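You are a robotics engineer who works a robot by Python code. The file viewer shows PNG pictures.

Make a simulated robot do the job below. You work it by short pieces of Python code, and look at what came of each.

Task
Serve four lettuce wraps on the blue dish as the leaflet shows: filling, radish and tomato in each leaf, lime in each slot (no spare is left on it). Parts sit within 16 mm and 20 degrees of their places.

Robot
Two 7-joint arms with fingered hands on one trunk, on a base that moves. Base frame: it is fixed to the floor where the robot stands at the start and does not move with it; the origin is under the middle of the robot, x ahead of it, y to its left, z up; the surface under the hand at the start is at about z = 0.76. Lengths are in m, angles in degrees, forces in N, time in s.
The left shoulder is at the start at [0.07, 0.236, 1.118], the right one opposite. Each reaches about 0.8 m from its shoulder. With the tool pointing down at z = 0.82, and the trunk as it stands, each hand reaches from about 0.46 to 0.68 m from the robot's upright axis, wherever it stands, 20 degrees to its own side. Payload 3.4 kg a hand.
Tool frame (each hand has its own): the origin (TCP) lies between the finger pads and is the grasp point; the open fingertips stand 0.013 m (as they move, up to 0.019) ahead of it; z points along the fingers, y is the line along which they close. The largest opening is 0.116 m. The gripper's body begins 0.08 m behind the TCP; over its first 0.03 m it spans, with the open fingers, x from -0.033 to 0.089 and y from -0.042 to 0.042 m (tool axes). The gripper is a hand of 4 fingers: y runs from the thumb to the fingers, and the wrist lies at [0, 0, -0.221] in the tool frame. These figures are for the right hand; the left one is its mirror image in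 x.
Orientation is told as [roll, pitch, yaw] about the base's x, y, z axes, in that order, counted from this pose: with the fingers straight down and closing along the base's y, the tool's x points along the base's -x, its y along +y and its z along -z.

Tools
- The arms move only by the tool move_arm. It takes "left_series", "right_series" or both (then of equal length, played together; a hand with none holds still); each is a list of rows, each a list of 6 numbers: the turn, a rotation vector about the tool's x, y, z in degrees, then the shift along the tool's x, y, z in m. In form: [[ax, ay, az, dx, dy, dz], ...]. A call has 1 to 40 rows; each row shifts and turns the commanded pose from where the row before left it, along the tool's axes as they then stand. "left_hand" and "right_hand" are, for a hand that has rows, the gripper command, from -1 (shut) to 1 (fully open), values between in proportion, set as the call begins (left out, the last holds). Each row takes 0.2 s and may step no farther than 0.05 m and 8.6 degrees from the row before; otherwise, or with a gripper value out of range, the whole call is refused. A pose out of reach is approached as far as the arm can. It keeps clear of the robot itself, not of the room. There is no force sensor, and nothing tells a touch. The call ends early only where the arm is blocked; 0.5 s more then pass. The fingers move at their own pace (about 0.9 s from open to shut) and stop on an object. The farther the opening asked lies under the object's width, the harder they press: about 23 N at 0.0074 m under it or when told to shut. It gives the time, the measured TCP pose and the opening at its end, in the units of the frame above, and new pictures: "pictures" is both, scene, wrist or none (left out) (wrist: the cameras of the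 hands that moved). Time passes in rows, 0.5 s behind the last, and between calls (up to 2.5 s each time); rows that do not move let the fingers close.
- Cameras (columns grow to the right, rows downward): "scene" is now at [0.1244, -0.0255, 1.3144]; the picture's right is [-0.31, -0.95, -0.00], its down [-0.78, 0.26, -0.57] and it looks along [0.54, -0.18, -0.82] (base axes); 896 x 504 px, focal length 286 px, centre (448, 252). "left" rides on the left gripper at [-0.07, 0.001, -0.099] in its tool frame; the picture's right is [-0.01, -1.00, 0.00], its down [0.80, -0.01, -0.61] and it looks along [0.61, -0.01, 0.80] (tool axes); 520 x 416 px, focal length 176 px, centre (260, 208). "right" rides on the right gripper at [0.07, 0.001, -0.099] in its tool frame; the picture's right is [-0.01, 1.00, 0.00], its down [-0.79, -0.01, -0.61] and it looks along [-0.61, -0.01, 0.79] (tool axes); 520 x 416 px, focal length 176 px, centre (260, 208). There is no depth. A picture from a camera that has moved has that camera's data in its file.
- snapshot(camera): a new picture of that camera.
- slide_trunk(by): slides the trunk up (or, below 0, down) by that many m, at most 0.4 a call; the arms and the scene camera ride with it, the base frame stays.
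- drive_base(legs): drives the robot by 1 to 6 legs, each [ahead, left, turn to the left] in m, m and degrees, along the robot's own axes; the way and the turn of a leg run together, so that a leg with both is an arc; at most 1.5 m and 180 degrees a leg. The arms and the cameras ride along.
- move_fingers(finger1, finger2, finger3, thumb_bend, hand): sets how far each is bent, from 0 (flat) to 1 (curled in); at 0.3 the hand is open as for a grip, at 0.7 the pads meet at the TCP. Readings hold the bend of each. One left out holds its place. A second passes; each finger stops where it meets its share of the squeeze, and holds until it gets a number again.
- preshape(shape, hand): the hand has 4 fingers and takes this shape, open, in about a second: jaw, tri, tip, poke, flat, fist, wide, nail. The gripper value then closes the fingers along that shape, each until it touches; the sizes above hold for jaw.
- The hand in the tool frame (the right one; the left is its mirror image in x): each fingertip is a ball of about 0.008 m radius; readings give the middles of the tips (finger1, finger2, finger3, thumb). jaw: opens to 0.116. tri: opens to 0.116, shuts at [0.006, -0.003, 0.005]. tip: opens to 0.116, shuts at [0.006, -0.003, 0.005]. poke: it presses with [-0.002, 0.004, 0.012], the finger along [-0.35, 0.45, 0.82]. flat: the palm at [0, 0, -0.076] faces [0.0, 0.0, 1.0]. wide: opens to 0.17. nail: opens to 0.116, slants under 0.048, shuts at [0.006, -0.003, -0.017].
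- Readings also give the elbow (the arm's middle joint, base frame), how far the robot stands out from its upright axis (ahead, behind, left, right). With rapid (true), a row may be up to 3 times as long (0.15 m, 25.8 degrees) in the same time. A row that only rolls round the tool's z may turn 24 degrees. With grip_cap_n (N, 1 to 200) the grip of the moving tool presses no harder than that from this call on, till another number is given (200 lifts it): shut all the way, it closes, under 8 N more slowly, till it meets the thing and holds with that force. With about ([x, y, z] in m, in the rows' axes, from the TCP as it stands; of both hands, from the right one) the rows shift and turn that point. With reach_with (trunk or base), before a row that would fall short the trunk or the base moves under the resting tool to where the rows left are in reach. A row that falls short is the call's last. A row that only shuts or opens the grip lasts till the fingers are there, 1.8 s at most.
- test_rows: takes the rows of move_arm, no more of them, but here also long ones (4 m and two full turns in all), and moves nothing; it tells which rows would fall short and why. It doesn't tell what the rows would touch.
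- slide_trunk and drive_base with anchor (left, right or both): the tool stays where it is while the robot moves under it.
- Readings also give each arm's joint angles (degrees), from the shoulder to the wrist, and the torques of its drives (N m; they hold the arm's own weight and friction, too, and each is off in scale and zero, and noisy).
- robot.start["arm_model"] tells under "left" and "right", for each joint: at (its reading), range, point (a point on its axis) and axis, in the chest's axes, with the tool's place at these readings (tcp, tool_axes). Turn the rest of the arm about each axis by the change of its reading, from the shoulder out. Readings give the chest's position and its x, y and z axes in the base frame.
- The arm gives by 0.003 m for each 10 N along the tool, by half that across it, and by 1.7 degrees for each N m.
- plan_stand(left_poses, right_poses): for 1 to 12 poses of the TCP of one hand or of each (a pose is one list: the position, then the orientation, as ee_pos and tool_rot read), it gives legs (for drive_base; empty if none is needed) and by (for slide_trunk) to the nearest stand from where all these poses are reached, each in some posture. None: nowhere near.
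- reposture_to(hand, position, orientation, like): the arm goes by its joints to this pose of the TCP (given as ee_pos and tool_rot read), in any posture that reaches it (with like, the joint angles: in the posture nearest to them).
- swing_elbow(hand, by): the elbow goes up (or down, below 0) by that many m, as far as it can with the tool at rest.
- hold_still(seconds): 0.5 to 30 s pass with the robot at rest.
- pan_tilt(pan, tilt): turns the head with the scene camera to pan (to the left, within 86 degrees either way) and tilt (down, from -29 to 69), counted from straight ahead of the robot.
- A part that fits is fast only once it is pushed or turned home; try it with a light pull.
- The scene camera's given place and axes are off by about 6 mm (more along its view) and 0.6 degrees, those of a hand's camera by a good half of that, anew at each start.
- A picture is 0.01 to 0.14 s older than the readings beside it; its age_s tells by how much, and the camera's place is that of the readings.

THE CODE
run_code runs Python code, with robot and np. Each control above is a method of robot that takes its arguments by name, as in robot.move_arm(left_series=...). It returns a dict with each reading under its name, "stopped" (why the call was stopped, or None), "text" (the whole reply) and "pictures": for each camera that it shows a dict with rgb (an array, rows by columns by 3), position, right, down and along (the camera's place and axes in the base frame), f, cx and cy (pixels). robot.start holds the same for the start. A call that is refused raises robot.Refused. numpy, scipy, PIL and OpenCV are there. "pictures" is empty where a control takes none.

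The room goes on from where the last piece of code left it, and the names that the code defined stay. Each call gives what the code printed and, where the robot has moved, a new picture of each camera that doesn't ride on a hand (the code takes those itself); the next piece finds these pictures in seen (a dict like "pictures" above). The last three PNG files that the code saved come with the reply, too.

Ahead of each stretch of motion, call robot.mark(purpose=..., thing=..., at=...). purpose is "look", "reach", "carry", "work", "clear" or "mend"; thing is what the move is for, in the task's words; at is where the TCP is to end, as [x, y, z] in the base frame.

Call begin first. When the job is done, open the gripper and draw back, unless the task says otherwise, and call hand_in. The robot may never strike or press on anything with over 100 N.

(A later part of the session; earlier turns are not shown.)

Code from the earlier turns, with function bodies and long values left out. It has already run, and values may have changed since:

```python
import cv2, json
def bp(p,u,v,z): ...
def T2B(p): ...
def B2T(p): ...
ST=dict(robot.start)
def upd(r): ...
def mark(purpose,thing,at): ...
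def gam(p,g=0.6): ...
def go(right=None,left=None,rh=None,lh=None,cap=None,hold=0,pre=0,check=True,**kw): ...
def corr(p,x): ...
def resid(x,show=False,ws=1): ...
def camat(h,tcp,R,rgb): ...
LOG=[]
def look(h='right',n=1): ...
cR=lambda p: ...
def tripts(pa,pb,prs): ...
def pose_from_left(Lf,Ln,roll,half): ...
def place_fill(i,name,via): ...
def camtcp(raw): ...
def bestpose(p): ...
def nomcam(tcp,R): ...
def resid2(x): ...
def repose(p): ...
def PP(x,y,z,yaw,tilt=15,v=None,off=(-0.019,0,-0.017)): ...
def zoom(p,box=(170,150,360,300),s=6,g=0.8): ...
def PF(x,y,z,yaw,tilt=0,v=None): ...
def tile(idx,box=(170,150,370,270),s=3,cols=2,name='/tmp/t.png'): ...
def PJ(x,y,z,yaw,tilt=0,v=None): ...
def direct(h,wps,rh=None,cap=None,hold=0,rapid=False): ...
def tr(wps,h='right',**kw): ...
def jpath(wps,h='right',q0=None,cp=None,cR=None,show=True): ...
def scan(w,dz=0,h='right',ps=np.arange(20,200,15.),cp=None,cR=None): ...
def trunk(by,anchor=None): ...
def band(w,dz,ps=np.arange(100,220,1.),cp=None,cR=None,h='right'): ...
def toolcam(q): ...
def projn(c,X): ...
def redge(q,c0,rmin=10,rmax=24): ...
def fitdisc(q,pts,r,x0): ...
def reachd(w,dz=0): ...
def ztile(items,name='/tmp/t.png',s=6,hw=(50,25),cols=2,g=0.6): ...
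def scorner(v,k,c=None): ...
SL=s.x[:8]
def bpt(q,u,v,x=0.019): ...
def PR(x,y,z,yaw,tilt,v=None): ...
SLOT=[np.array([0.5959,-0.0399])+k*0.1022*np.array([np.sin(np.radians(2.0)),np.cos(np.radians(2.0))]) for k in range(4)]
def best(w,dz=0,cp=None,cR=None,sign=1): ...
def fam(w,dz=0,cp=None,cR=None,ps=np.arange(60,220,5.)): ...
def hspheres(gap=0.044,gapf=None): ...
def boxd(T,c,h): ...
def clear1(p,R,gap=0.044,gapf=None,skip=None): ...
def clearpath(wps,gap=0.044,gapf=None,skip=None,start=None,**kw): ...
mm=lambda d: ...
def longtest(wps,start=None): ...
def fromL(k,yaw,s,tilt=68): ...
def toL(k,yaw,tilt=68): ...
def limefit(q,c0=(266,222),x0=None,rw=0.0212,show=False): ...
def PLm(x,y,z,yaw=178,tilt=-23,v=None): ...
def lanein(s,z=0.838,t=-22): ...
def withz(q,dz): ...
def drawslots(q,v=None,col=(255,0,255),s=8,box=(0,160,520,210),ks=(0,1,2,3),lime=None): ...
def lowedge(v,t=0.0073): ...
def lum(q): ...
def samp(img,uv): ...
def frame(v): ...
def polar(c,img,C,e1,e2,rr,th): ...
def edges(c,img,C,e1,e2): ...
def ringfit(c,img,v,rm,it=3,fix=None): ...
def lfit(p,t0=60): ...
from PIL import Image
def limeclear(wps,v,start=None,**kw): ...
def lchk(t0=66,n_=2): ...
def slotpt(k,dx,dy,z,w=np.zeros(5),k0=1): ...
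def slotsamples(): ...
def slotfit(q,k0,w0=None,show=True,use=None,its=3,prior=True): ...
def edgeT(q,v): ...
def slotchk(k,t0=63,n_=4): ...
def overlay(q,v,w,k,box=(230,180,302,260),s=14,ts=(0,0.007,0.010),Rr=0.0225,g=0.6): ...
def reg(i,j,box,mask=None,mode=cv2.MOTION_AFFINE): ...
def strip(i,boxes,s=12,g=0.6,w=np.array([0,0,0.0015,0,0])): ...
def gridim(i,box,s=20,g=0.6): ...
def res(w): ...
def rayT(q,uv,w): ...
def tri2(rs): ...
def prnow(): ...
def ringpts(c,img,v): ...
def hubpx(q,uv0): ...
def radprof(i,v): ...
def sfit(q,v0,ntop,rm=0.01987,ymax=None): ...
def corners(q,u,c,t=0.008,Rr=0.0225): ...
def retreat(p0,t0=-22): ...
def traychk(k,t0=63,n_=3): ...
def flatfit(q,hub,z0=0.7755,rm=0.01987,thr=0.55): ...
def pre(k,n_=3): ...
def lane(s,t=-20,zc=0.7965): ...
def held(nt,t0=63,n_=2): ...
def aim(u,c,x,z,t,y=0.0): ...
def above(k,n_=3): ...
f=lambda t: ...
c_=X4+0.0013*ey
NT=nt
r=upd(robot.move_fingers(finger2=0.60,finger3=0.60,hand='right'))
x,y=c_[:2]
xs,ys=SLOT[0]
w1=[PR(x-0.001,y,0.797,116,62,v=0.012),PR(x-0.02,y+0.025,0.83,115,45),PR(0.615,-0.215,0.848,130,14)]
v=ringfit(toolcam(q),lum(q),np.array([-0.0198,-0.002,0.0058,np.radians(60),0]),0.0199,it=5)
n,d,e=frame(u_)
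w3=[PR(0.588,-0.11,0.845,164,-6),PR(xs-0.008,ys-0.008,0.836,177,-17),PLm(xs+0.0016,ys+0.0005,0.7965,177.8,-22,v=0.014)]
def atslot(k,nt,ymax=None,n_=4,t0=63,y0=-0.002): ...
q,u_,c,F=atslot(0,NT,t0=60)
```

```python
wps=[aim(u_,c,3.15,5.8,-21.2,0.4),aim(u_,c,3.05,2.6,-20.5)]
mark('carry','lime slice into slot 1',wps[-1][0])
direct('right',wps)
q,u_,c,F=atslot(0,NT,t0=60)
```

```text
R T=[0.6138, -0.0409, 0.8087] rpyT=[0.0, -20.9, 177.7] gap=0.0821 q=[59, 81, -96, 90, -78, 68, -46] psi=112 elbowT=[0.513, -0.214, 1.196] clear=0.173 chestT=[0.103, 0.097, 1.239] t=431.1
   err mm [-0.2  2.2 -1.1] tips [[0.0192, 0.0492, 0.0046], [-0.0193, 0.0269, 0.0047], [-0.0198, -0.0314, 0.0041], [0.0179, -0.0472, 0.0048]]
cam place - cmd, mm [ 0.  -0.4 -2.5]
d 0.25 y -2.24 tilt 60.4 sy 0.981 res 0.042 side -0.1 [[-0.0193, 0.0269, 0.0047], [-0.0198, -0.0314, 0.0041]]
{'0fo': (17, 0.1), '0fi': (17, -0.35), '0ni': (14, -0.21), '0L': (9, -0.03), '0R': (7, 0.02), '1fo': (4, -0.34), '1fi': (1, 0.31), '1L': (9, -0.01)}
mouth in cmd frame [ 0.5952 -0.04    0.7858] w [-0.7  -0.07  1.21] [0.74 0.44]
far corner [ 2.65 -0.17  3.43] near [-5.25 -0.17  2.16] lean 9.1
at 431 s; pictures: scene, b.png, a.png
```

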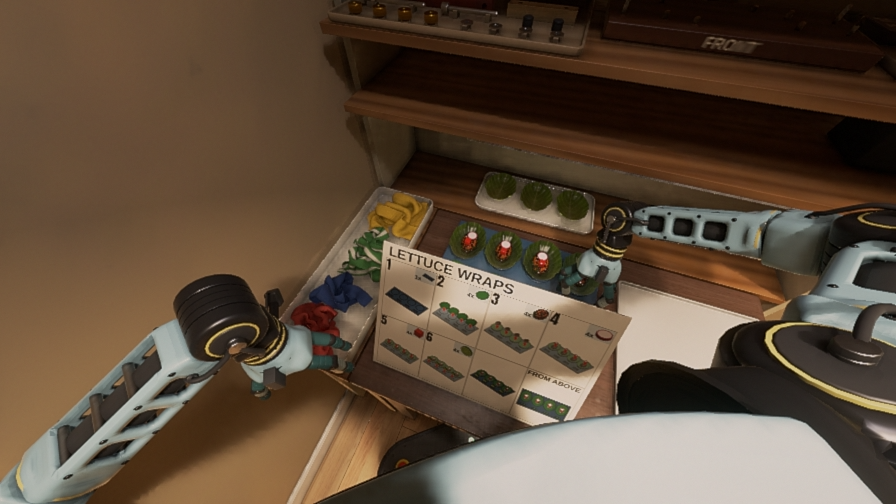

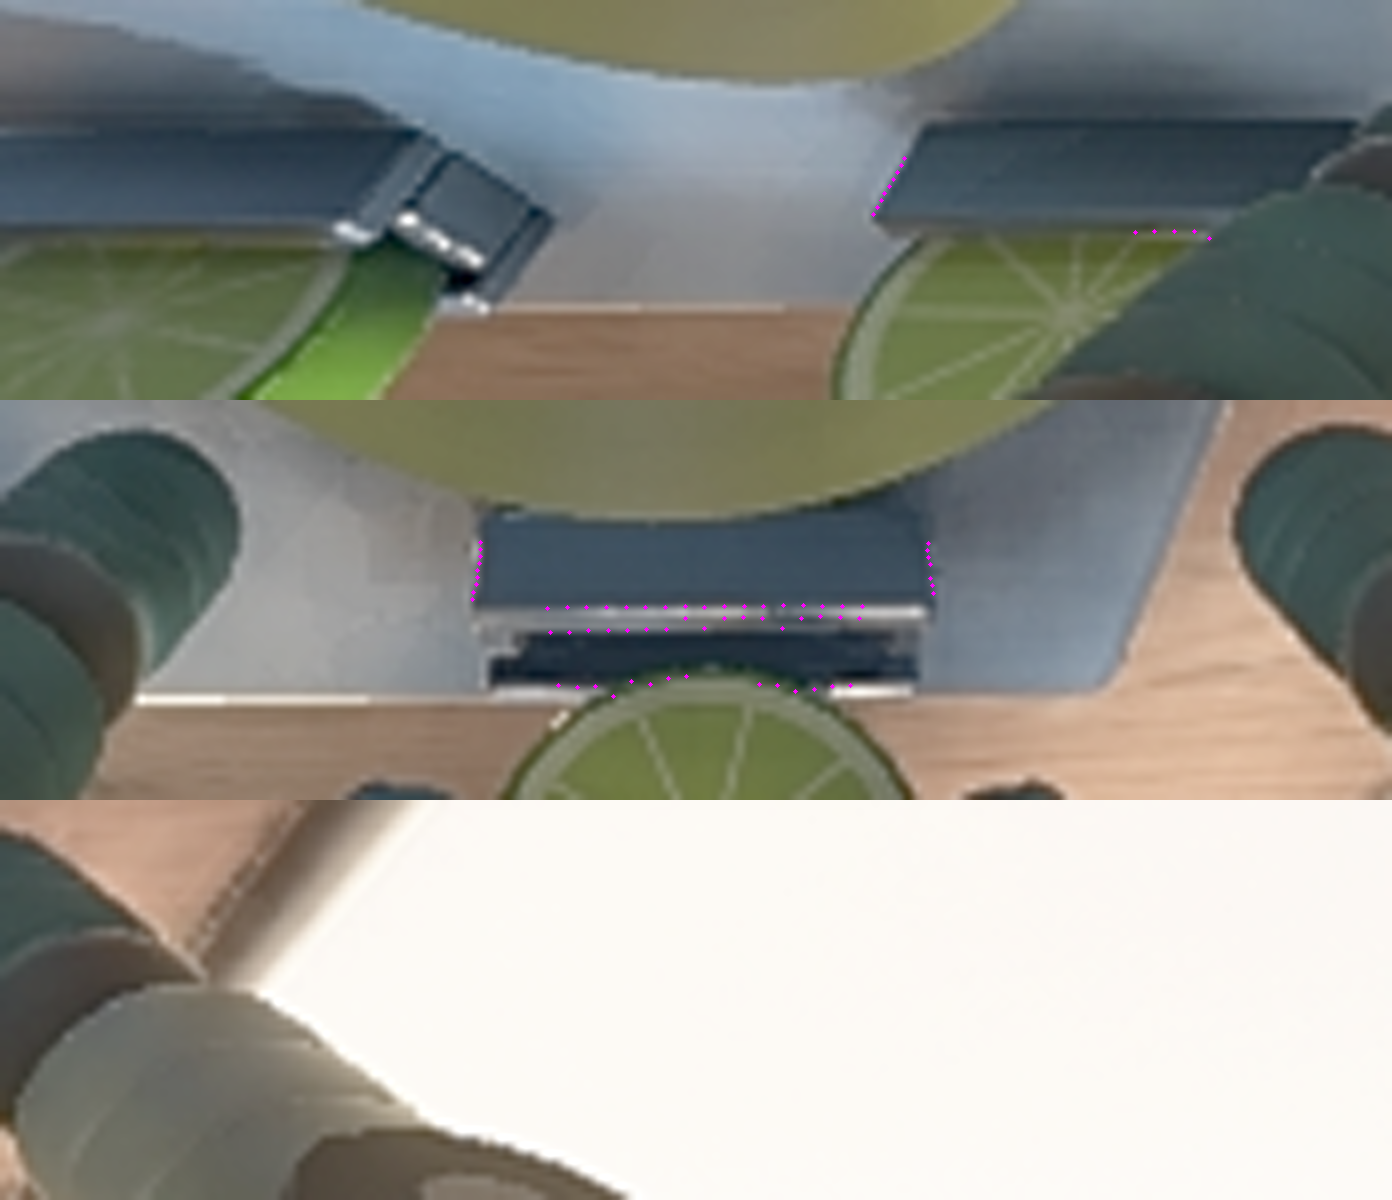

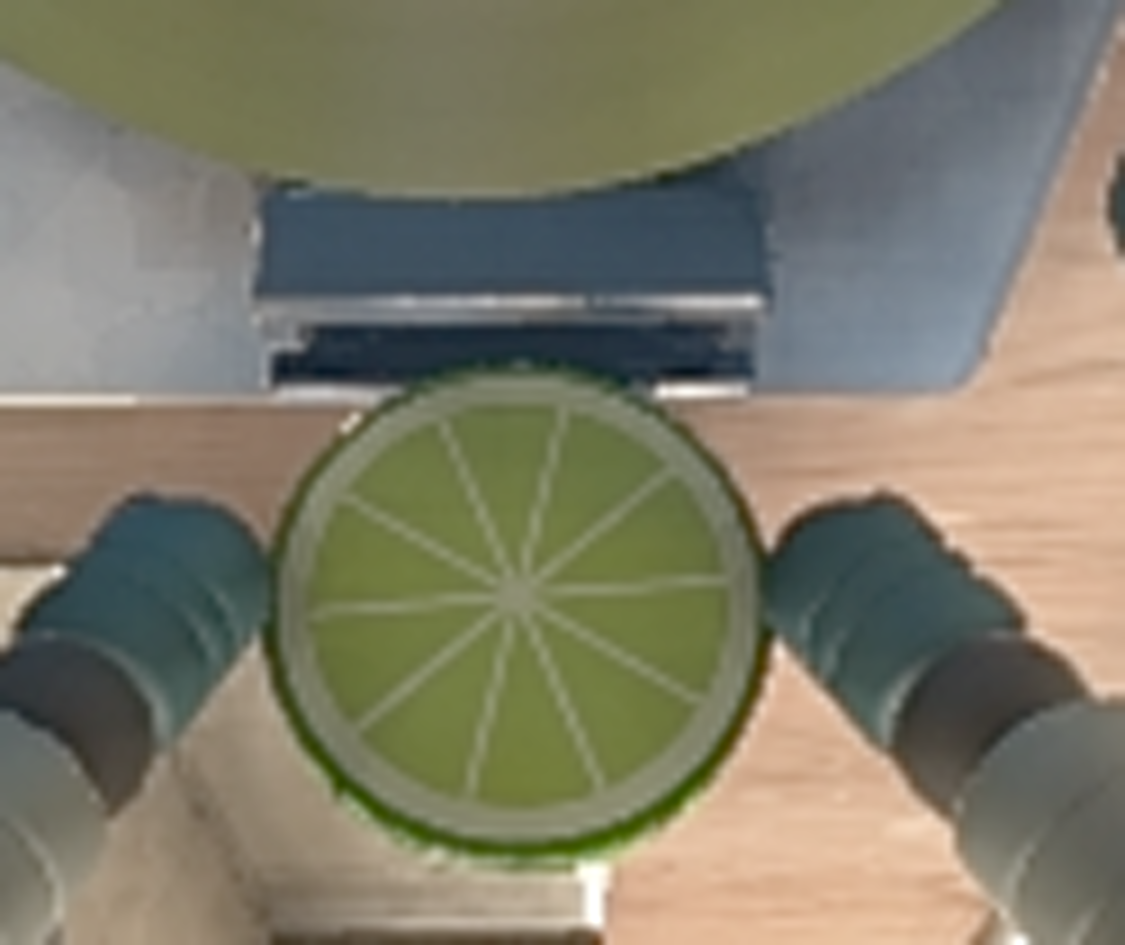

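```python
USE={(0,'fo'),(0,'fi'),(0,'ni'),(0,'L'),(0,'R'),(1,'L')}
for i in (-2,-1):
    qq=LOG[i];w_,cc=slotfit(qq,0,show=False,use=USE);uu=sfit(qq,np.array([-0.0198,-0.002,0.006,np.radians(57),0]),NT)[0];print([np.round(a,2) for a in corners(qq,uu,cc)])
    a=qq['rgb'].astype(float).mean(2)
    for k,side in ((1,slice(125,150)),(2,slice(2,30)),(0,slice(245,280))):
        uv=projn(qq,slotpt(k,SL[3]/2+SL[4],0,SL[7],w_,0))[0];r0=int(uv[1])-3
        print('   slot',k,'model far-outer row',uv.round(2),'rows from',r0,a[r0:r0+8,side].mean(1).round(0))
```

```text
{'0fo': (13, 0.14), '0fi': (17, -0.21), '0ni': (17, 0.17), '0L': (9, 0.05), '0R': (9, -0.05), '1L': (9, -0.02)}
mouth in cmd frame [ 0.5949 -0.0401  0.7868] w [-1.05 -0.25  2.22] [0.07 0.2 ]
[array([3.06, 0.9 , 9.61]), array([-4.88,  0.89,  8.62]), np.float64(7.13)]
   slot 1 model far-outer row [141.51 183.5 ] rows from 180 [36. 39. 47. 28. 23. 34. 38. 38.]
   slot 2 model far-outer row [ 20.93 184.46] rows from 181 [42. 42. 44. 26. 29. 38. 41. 38.]
   slot 0 model far-outer row [263.36 182.53] rows from 179 [37. 35. 38. 53. 52. 67. 22. 20.]
{'0fo': (17, 0.09), '0fi': (17, -0.45), '0ni': (13, -0.22), '0L': (9, -0.04), '0R': (7, 0.03), '1L': (9, 0.01)}
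mouth in cmd frame [ 0.5951 -0.0399  0.7857] w [-0.78  0.01  1.11] [0.13 0.24]
[array([ 2.73, -0.25,  3.53]), array([-5.17, -0.26,  2.26]), np.float64(9.15)]
   slot 1 model far-outer row [137.32 189.09] rows from 186 [34. 37. 45. 39. 33. 43. 35. 37.]
   slot 2 model far-outer row [ 13.93 190.22] rows from 187 [42. 43. 44. 29. 33. 36. 28. 28.]
   slot 0 model far-outer row [262.03 187.95] rows from 184 [ 36.  37.  33.  42. 109.  65.  61.  17.]
at 431 s; pictures: none, as the robot has not moved
```

```python
c=cc;u_=uu
wps=[aim(u_,c,3.3,1.7,-20.5,0),aim(u_,c,3.05,-0.8,-20.5,-0.2)]
direct('right',wps)
q,u_,c,F=atslot(0,NT,t0=60,ymax=199)
print(hubpx(LOG[-2],(262.6,221))[0],hubpx(LOG[-1],(262.6,221))[0])
w_,cc=slotfit(q,0,show=False,use=USE);print([np.round(a,2) for a in corners(q,u_,cc)])
```

```text
R T=[0.6142, -0.042, 0.804] rpyT=[0.0, -20.8, 177.7] gap=0.0821 q=[58, 80, -96, 90, -78, 67, -46] psi=113 elbowT=[0.519, -0.216, 1.196] clear=0.175 chestT=[0.103, 0.097, 1.239] t=431.9
   err mm [-0.1  1.1 -1.5] tips [[0.0192, 0.0492, 0.0046], [-0.0192, 0.0261, 0.0047], [-0.0185, -0.0298, 0.005], [0.0179, -0.0472, 0.0048]]
cam place - cmd, mm [ 0.   0.8 -3. ]
d 1.09 y -2.29 tilt 64.0 sy 1.034 res 0.806 side 24.0 [[-0.0192, 0.0261, 0.0047], [-0.0185, -0.0298, 0.005]]
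{'0fo': (17, 0.27), '0fi': (17, -0.36), '0ni': (17, 0.05), '0L': (9, 0.02), '0R': (9, -0.05), '1fo': (9, 0.16), '1L': (9, -0.03)}
mouth in cmd frame [ 0.5945 -0.0402  0.7863] w [-1.38 -0.32  1.72] [-0.06  0.07]
far corner [ 2.29  0.21 -2.4 ] near [-5.67  0.21 -3.18] lean 5.5
code188:15: RuntimeWarning: invalid value encountered in scalar divide
  xy=c+r*u+t[:,None]*nn;p=map_coordinates(B,[xy[:,1]-.5,xy[:,0]-.5],order=1);p=np.maximum(0,p-(p.max()*0.35+p.min()*0.65));P.append((t*p).sum()/p.sum())
Traceback (most recent call last):
  File "code231", line 5, in <module>
    print(hubpx(LOG[-2],(262.6,221))[0],hubpx(LOG[-1],(262.6,221))[0])
                                        ~~~~~^^^^^^^^^^^^^^^^^^^^^
  File "code188", line 24, in hubpx
    c=np.linalg.lstsq(np.array(M),np.array(y),rcond=None)[0]
      ~~~~~~~~~~~~~~~^^^^^^^^^^^^^^^^^^^^^^^^^^^^^^^^^^^^
numpy.linalg.LinAlgError: 1-dimensional array given. Array must be two-dimensional
at 432 s; pictures: scene, b.png, a.png
```

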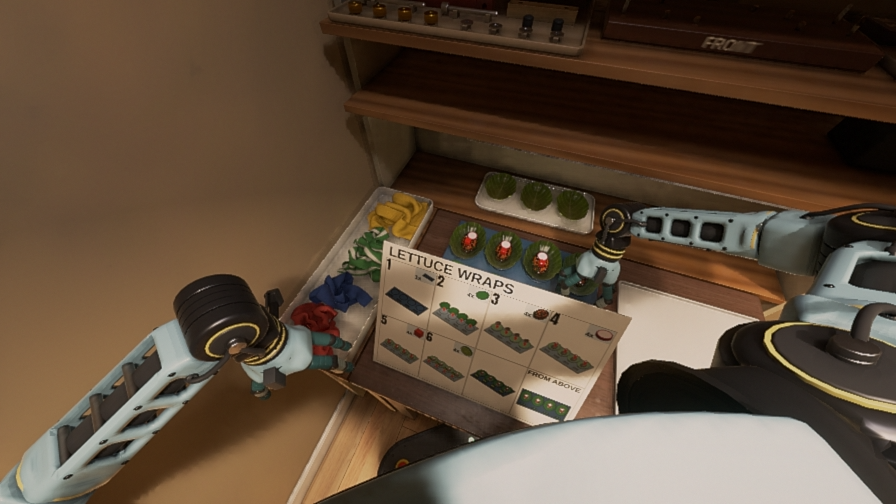

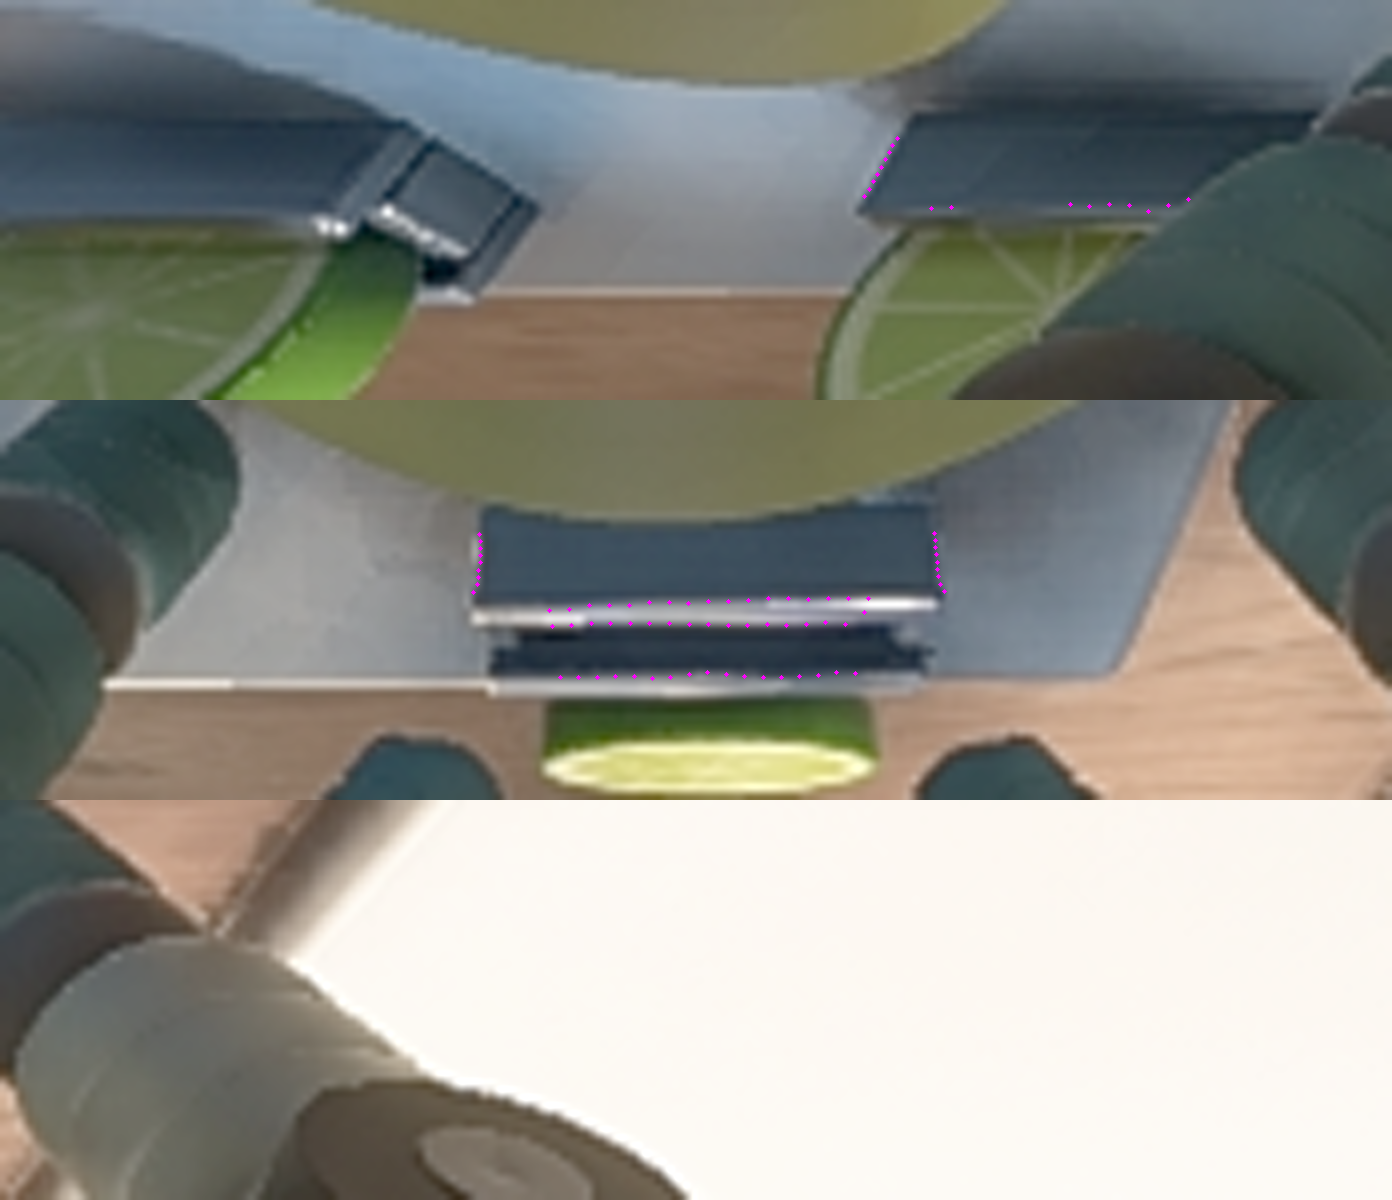

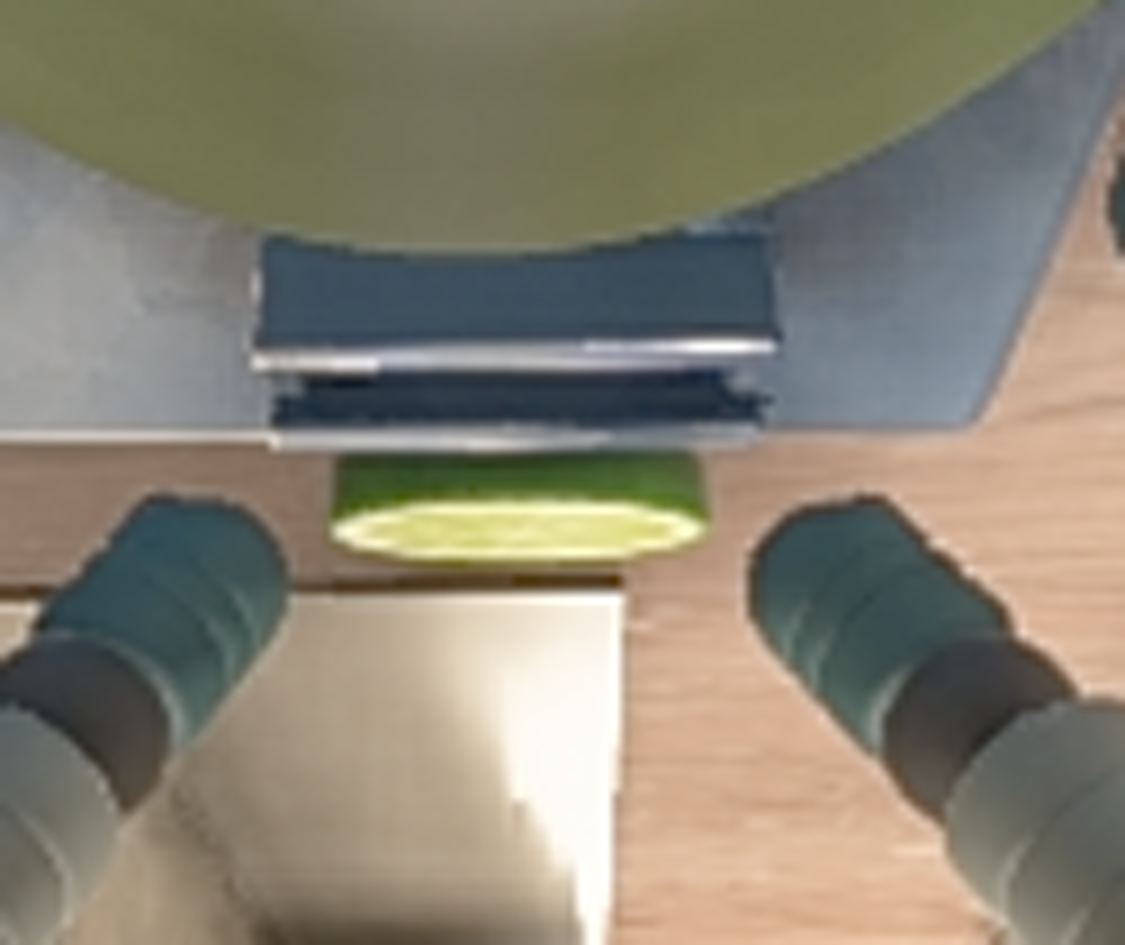

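```python
q=LOG[-1];w_,cc=slotfit(q,0,show=False,use=USE)
for z in (0.7735,0.7745,0.7755):
    X=B2T(bp(q,262.8,213.9,z+w_[2]))-w_[:3];print(X.round(4),'dist %.1f'%(1000*(T2B(X+w_[:3])-q['position'])@q['along']))
print('by width: %.1f'%(45.3*176/42.1))
p0=prnow();print(p0)
XL=np.array([0.548,-0.040])
wm=[PR(p0[0]-0.006,p0[1],0.826,174,-16,v=0.025),PR(0.587,-0.05,0.84,135,-6),PR(0.592,-0.055,0.84,90,5),PR(0.574,-0.048,0.83,45,27),PR(0.554,-0.041,0.812,10,45),PR(XL[0],XL[1],0.792,-2,49,v=0.02)]
STAND=[1,2,3]
print(tr(wm+[PR(*XL,0.772,-2,49,v=0.012)],w=8.4));print(clearpath(wm+[PR(*XL,0.772,-2,49,v=0.012)],0.054,0.08,w=8.4))
```

```text
{'0fo': (17, 0.27), '0fi': (17, -0.43), '0ni': (17, 0.1), '0L': (9, 0.02), '0R': (8, -0.0), '1L': (9, 0.0)}
mouth in cmd frame [ 0.5947 -0.0403  0.7865] w [-1.2  -0.36  1.84] [0.5  0.14]
[ 0.552  -0.039   0.7735] dist 191.0
[ 0.5537 -0.039   0.7745] dist 189.1
[ 0.5555 -0.0391  0.7755] dist 187.1
by width: 189.4
[ 0.5947878  -0.04231208  0.80744289]
27 rows: every row is in reach
({'floor': (4, 26), 'rim': (41, 26), 'lime': (1000, 0), 'leaf': (11, 2), 'slot': (16, 26), 'stand': (15, 26), 'leaflet': (7, 19), 'shelf': (30, 0)}, 27)
at 432 s; pictures: scene
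```

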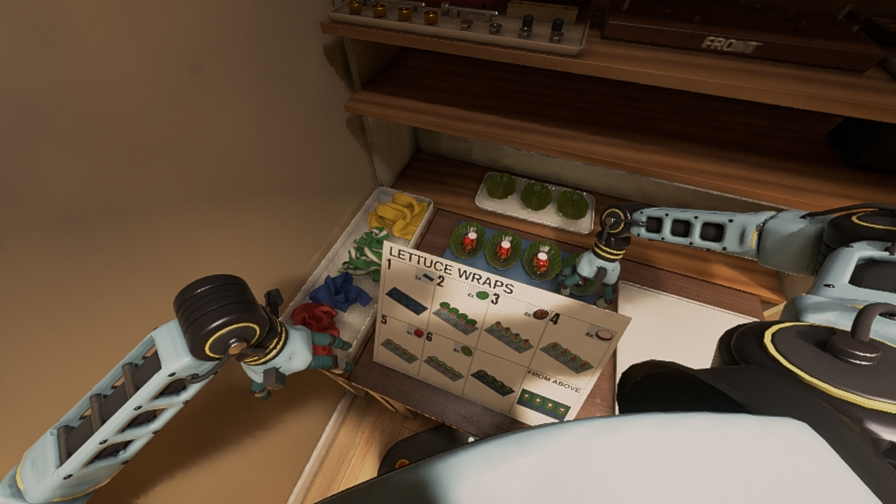

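```python
XL=np.array([0.552,-0.0395])
wm=[PR(p0[0]-0.007,p0[1],0.834,176,-14,v=0.03),PR(0.588,-0.055,0.842,135,-6),PR(0.595,-0.06,0.84,90,5),PR(0.582,-0.052,0.83,45,27),PR(0.562,-0.042,0.812,10,42),PR(XL[0]+0.002,XL[1],0.793,-2,44,v=0.02)]
print(tr(wm+[PR(*XL,0.772,-2,44,v=0.012)],w=8.4));cl=clearpath(wm+[PR(*XL,0.772,-2,44,v=0.012)],0.054,0.08,w=8.4);print(cl)
assert cl[0]['leaflet'][0]>=9 and cl[0]['leaf'][0]>=10 and cl[0]['stand'][0]>=10
mark('mend','fallen lime slice',PR(*XL,0.772,-2,44)[0])
r=upd(robot.move_fingers(finger2=0.515,finger3=0.515,hand='right'))
go(right=wm,w=8.4,cap=6)
print(ST['right_bend'],ST['right_fingertips'])
q=look('right',4);P,R=q['cmd']
Image.fromarray(cv2.resize(gam(q,0.7)['rgb'][130:320,160:380],None,fx=5,fy=5,interpolation=cv2.INTER_CUBIC)).save('a.png')
v,ri,ro,e=ringfit(toolcam(q),lum(q),np.array([*(R.T@(T2B([0.551,-0.039,0.7765])-P)),np.radians(64),0]),0.01987,it=7)
n,d,ee=frame(v);print('top centre cmd',B2T(P+R@v[:3]).round(4),'normal',B2T(R@n).round(3),np.degrees(v[3:]).round(1),'res',round(e,3))
```

```text
27 rows: every row is in reach
({'floor': (4, 26), 'rim': (43, 26), 'lime': (1000, 0), 'leaf': (15, 0), 'slot': (16, 26), 'stand': (14, 26), 'leaflet': (12, 26), 'shelf': (29, 0)}, 27)
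R T=[0.5431, -0.0377, 0.8095] rpyT=[-0.3, 44.1, -2.3] gap=0.0821 q=[55, 74, -98, 81, -62, 81, 126] psi=117 elbowT=[0.526, -0.189, 1.175] clear=0.161 chestT=[0.102, 0.097, 1.239] t=439.1
   err mm [-0.7  1.4 -0.3]
[0.42, 0.51, 0.51, 0.41] [[0.0192, 0.0492, 0.0046], [-0.0199, 0.0346, 0.0053], [-0.0185, -0.0359, 0.0048], [0.0179, -0.0472, 0.0048]]
cam place - cmd, mm [-1.3  0.4 -2. ]
top centre cmd [ 0.5521 -0.0392  0.7771] normal [-0.35   0.007  0.937] [64.5 -0.3] res 0.076
at 439 s; pictures: scene, a.png
```

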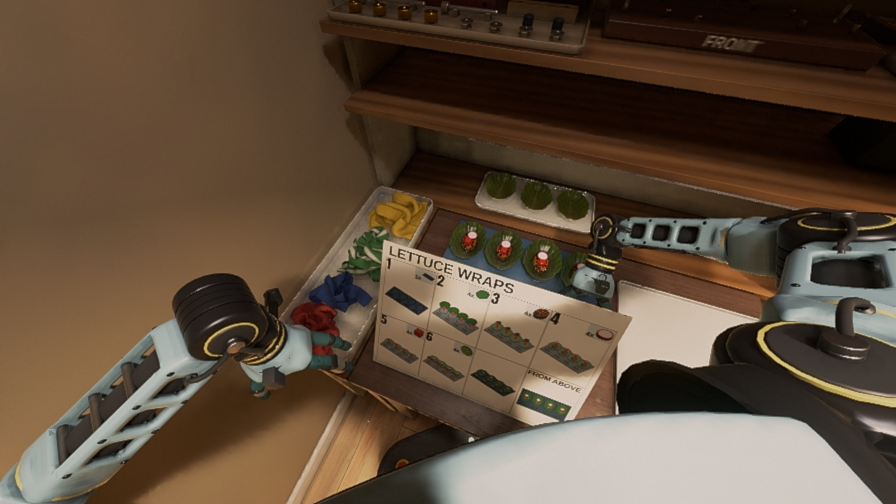

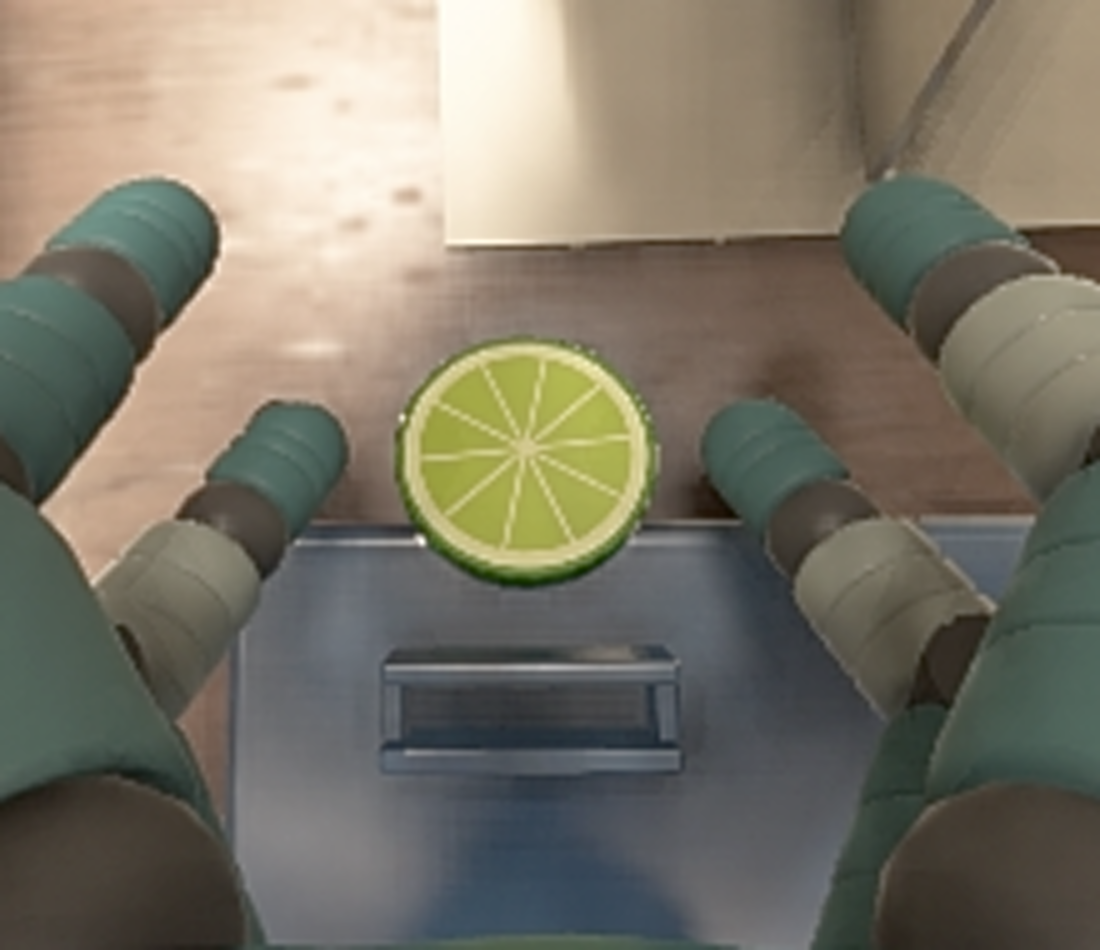

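```python
E=B2T(bp(q,160+330/5,130+522/5,0.7728));E2=B2T(bp(q,160+720/5,130+519/5,0.7728));print('dish edge',E.round(4),E2.round(4))
top=B2T(P+R@v[:3]);nT=B2T(R@n);B=top-0.0030*nT;t=np.radians(43)
print('ball',B.round(4),'shaft to edge mm',[round(1000*((e_[0]-B[0])*np.cos(t)-(0.7735-B[2])*np.sin(t)),1) for e_ in (E,E2)])
B[1]+=0.0004
wps=[PR(B[0],B[1],0.786,-2,43.5),PR(B[0],B[1],0.779,-2,43),PR(B[0],B[1],B[2],-2,43)]
print(clearpath(wps,0.054,0.08))
mark('mend','fallen lime slice',wps[-1][0])
direct('right',wps,cap=6)
q=look('right',3);P,R=q['cmd']
v,ri,ro,e=ringfit(toolcam(q),lum(q),np.array([*(R.T@(T2B(top)-P)),np.radians(63.5),0]),0.01987,it=6)
n,d,ee=frame(v);m=v[:3]-np.array([-0.019,0,0.005]);print('top - balls: n %.2f d %.2f y %.2f'%(1000*m@n,1000*m@d,1000*m[1]),np.degrees(v[3:]).round(1),round(e,3));NT=m@n
Image.fromarray(cv2.resize(gam(q,0.7)['rgb'][160:290,190:345],None,fx=7,fy=7,interpolation=cv2.INTER_CUBIC)).save('a.png')
```

```text
dish edge [ 0.5636 -0.0743  0.7728] [ 0.5656 -0.0052  0.7728]
ball [ 0.5532 -0.0393  0.7743] shaft to edge mm [np.float64(8.1), np.float64(9.6)]
({'floor': (6, 2), 'rim': (45, 2), 'lime': (1000, 0), 'leaf': (30, 2), 'slot': (17, 2), 'stand': (13, 2), 'leaflet': (13, 2), 'shelf': (72, 0)}, 3)
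R T=[0.5416, -0.036, 0.79] rpyT=[0.0, 43.3, -2.1] gap=0.0821 q=[53, 72, -98, 79, -62, 78, 124] psi=118 elbowT=[0.53, -0.185, 1.164] clear=0.155 chestT=[0.102, 0.097, 1.239] t=440.3
   err mm [-1.1  2.5 -0.9] tips [[0.0192, 0.0492, 0.0046], [-0.0199, 0.0346, 0.0053], [-0.0185, -0.0359, 0.0048], [0.0179, -0.0472, 0.0048]]
cam place - cmd, mm [-0.1 -0.3 -2.1]
top - balls: n 2.78 d 0.13 y -0.53 [64.1  0. ] 0.038
at 440 s; pictures: scene, a.png
```

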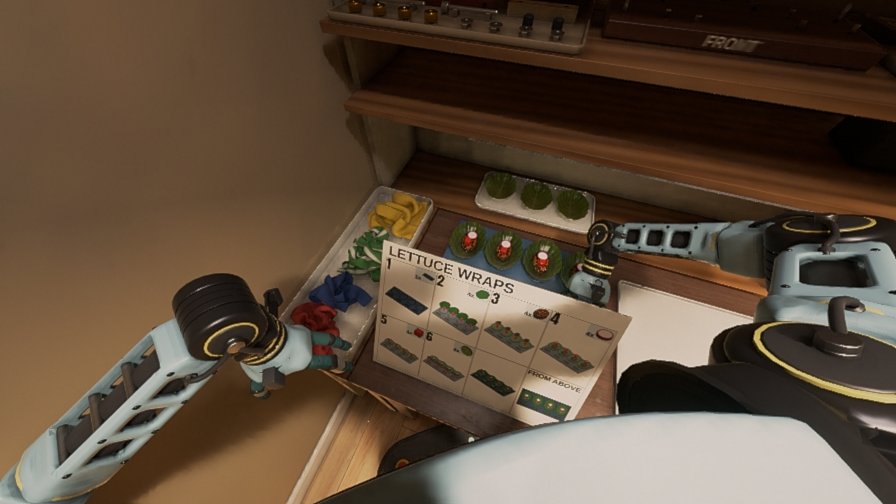

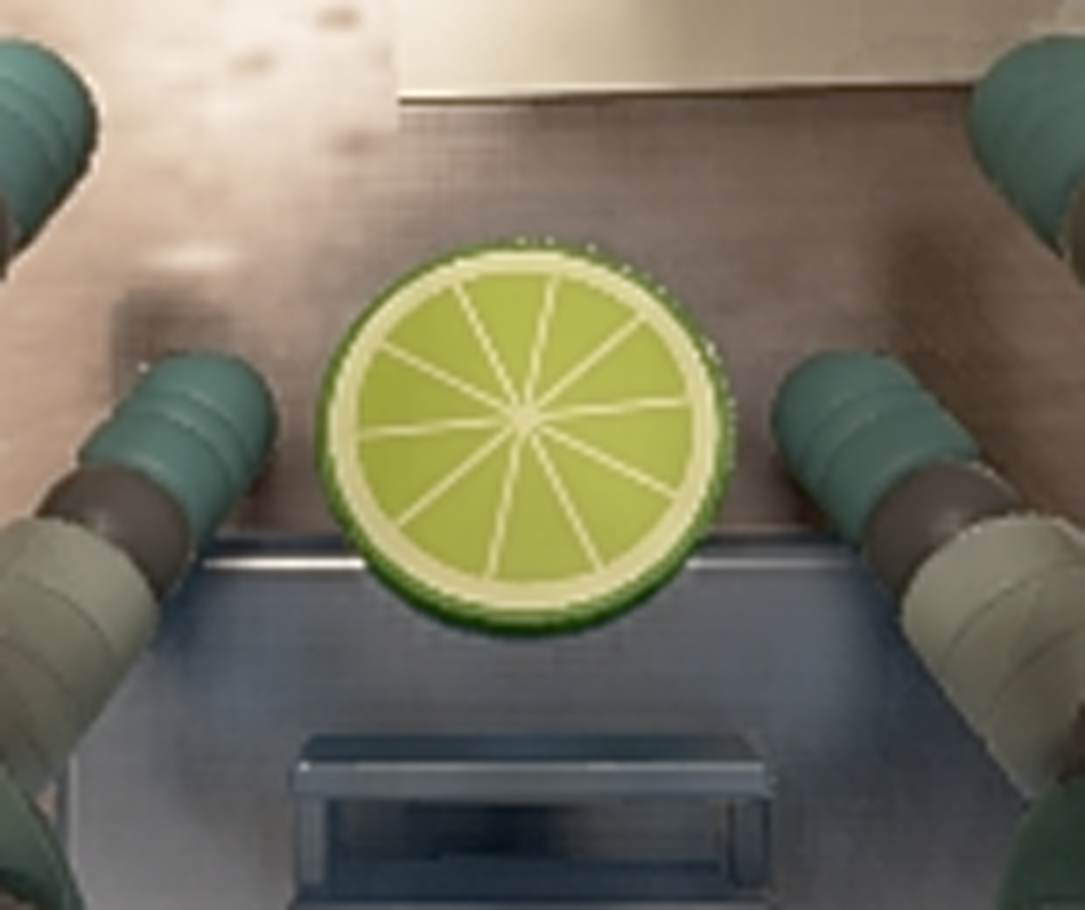

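```python
r=upd(robot.move_fingers(finger2=0.60,finger3=0.60,hand='right'))
print(ST['right_bend'],ST['right_fingertips'],ST['time_s'],r['stopped'])
def held(nt,t0=63,n_=2,c0=(-0.017,-0.0005,0.0045)):
    q=look('right',n_);u,x_,e=sfit(q,np.array([*c0,np.radians(t0),0]),nt)
    print('d %.2f y %.2f tilt %.1f sy %.3f res %.3f'%(1000*x_[0],1000*x_[1],np.degrees(x_[2]),x_[3],e),ST['right_fingertips'][1:3])
    Image.fromarray(cv2.resize(gam(q,0.8)['rgb'][160:280,195:340],None,fx=7,fy=7,interpolation=cv2.INTER_CUBIC)).save('a.png');return q,u
q,u_=held(NT)
n,d,e=frame(u_);LOFF=u_[:3]+0.0225*d;xs,ys=SLOT[0]
w1=[PR(B[0]-0.001,B[1],0.797,-2,43,v=0.012),PR(0.562,-0.042,0.816,10,41),PR(0.582,-0.052,0.832,45,27),PR(0.595,-0.06,0.84,90,5),PR(0.588,-0.055,0.842,135,-6),PR(xs-0.010,ys-0.003,0.836,170,-14),PLm(xs+0.003,ys,0.7965,177.8,-17,v=0.014)]
print(tr(w1,w=8.4));print(clearpath(w1,0.043,0.08,w=8.4));print(limeclear(w1,u_,w=8.4))
```

```text
[0.42, 0.56, 0.55, 0.41] [[0.0192, 0.0492, 0.0046], [-0.0186, 0.0291, 0.0064], [-0.0192, -0.0301, 0.0056], [0.0179, -0.0472, 0.0048]] 441.4 None
cam place - cmd, mm [-0.1  0.1 -2. ]
d 0.30 y -0.81 tilt 64.2 sy 0.987 res 0.045 [[-0.0186, 0.0291, 0.0064], [-0.0192, -0.0301, 0.0056]]
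27 rows: every row is in reach
({'floor': (10, 0), 'rim': (47, 0), 'lime': (1000, 0), 'leaf': (17, 25), 'slot': (18, 0), 'stand': (15, 0), 'leaflet': (13, 0), 'shelf': (30, 26)}, 27)
{'slot': (11, 26), 'leaf': (33, 14), 'leaflet': (20, 0), 'zmin': (6, 0), 'stand': (60, 26)}
at 441 s; pictures: scene, a.png
```

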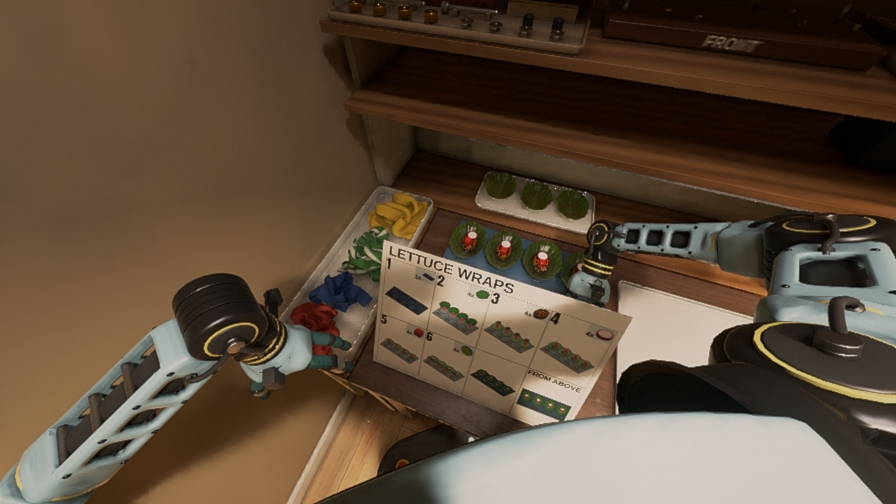

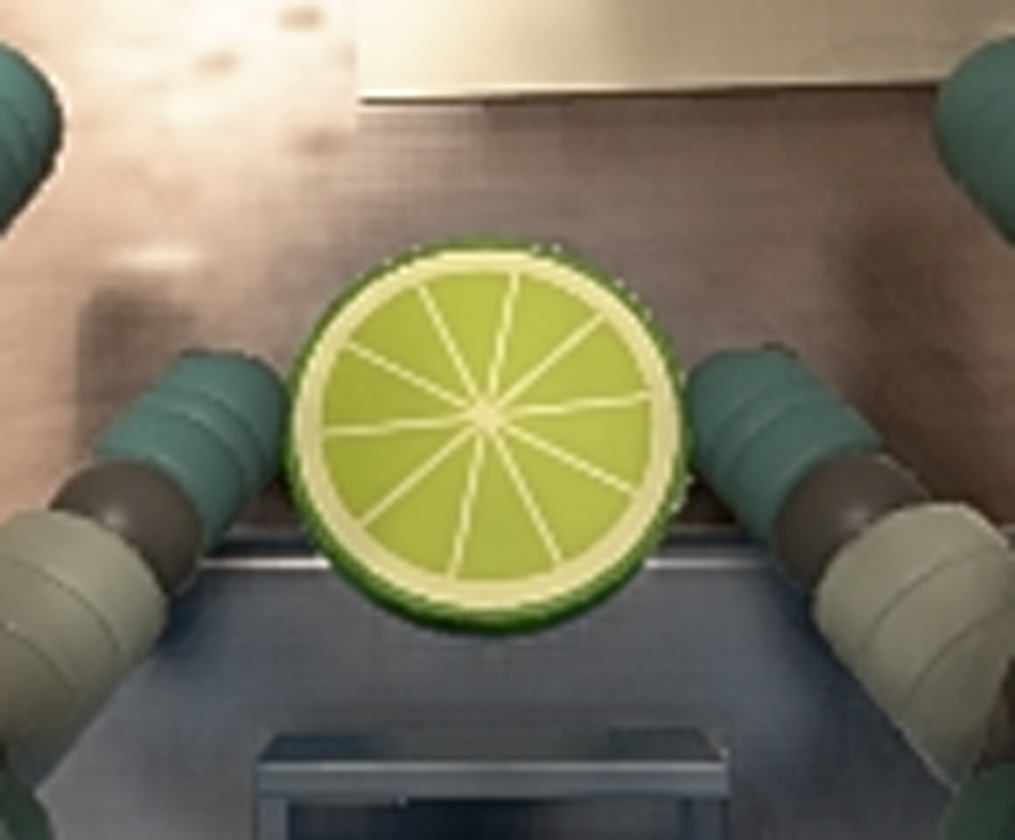

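```python
w1[-1]=PLm(xs+0.003,ys,0.7965,177.8,-15.5,v=0.014)
mark('carry','lime slice to slot 1',w1[-1][0])
go(right=w1,w=8.4,cap=3)
def atslot(k,nt,ymax=None,n_=4,t0=63,c0=(-0.0178,-0.0008,0.0055),use=None):
    q=look('right',n_);v0=np.array([*c0,np.radians(t0-3),0]);u,x_,e=sfit(q,v0,nt,ymax=ymax)
    print('d %.2f y %.2f tilt %.1f sy %.3f res %.3f'%(1000*x_[0],1000*x_[1],np.degrees(x_[2]),x_[3],e),ST['right_fingertips'][1:3])
    w_,c=slotfit(q,k,show=True,use=use);F,N,lean=corners(q,u,c);print('far corner',F.round(2),'near',N.round(2),'lean %.1f'%lean)
    a=gam(q,0.6)['rgb'][155:260,205:330].astype(np.uint8);Image.fromarray(cv2.resize(a,None,fx=9,fy=9,interpolation=cv2.INTER_CUBIC)).save('a.png');return q,u,c,F
q,u_,c,F=atslot(0,NT,t0=64,use=USE)
```

```text
R T=[0.6112, -0.0405, 0.8165] rpyT=[-0.2, -15.6, 177.8] gap=0.0821 q=[60, 85, -96, 99, -84, 65, -40] psi=113 elbowT=[0.503, -0.229, 1.21] clear=0.167 chestT=[0.102, 0.097, 1.235] t=447.2
   err mm [-0.5  0.7 -1.7]
cam place - cmd, mm [ 0.3  0.  -1.6]
d 0.52 y -0.83 tilt 63.3 sy 0.981 res 0.039 [[-0.0186, 0.0291, 0.0064], [-0.0192, -0.0301, 0.0056]]
{'0fo': (14, 0.84), '0fi': (17, -0.26), '0ni': (17, -0.11), '0L': (9, -0.03), '0R': (9, 0.07), '1L': (9, 0.01)}
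mouth in cmd frame [ 0.5951 -0.0401  0.7865] w [-0.82 -0.19  1.93] [0.1  0.29]
far corner [4.2  0.35 9.85] near [-3.65  0.35  8.3 ] lean 11.2
at 447 s; pictures: scene, b.png, a.png
```

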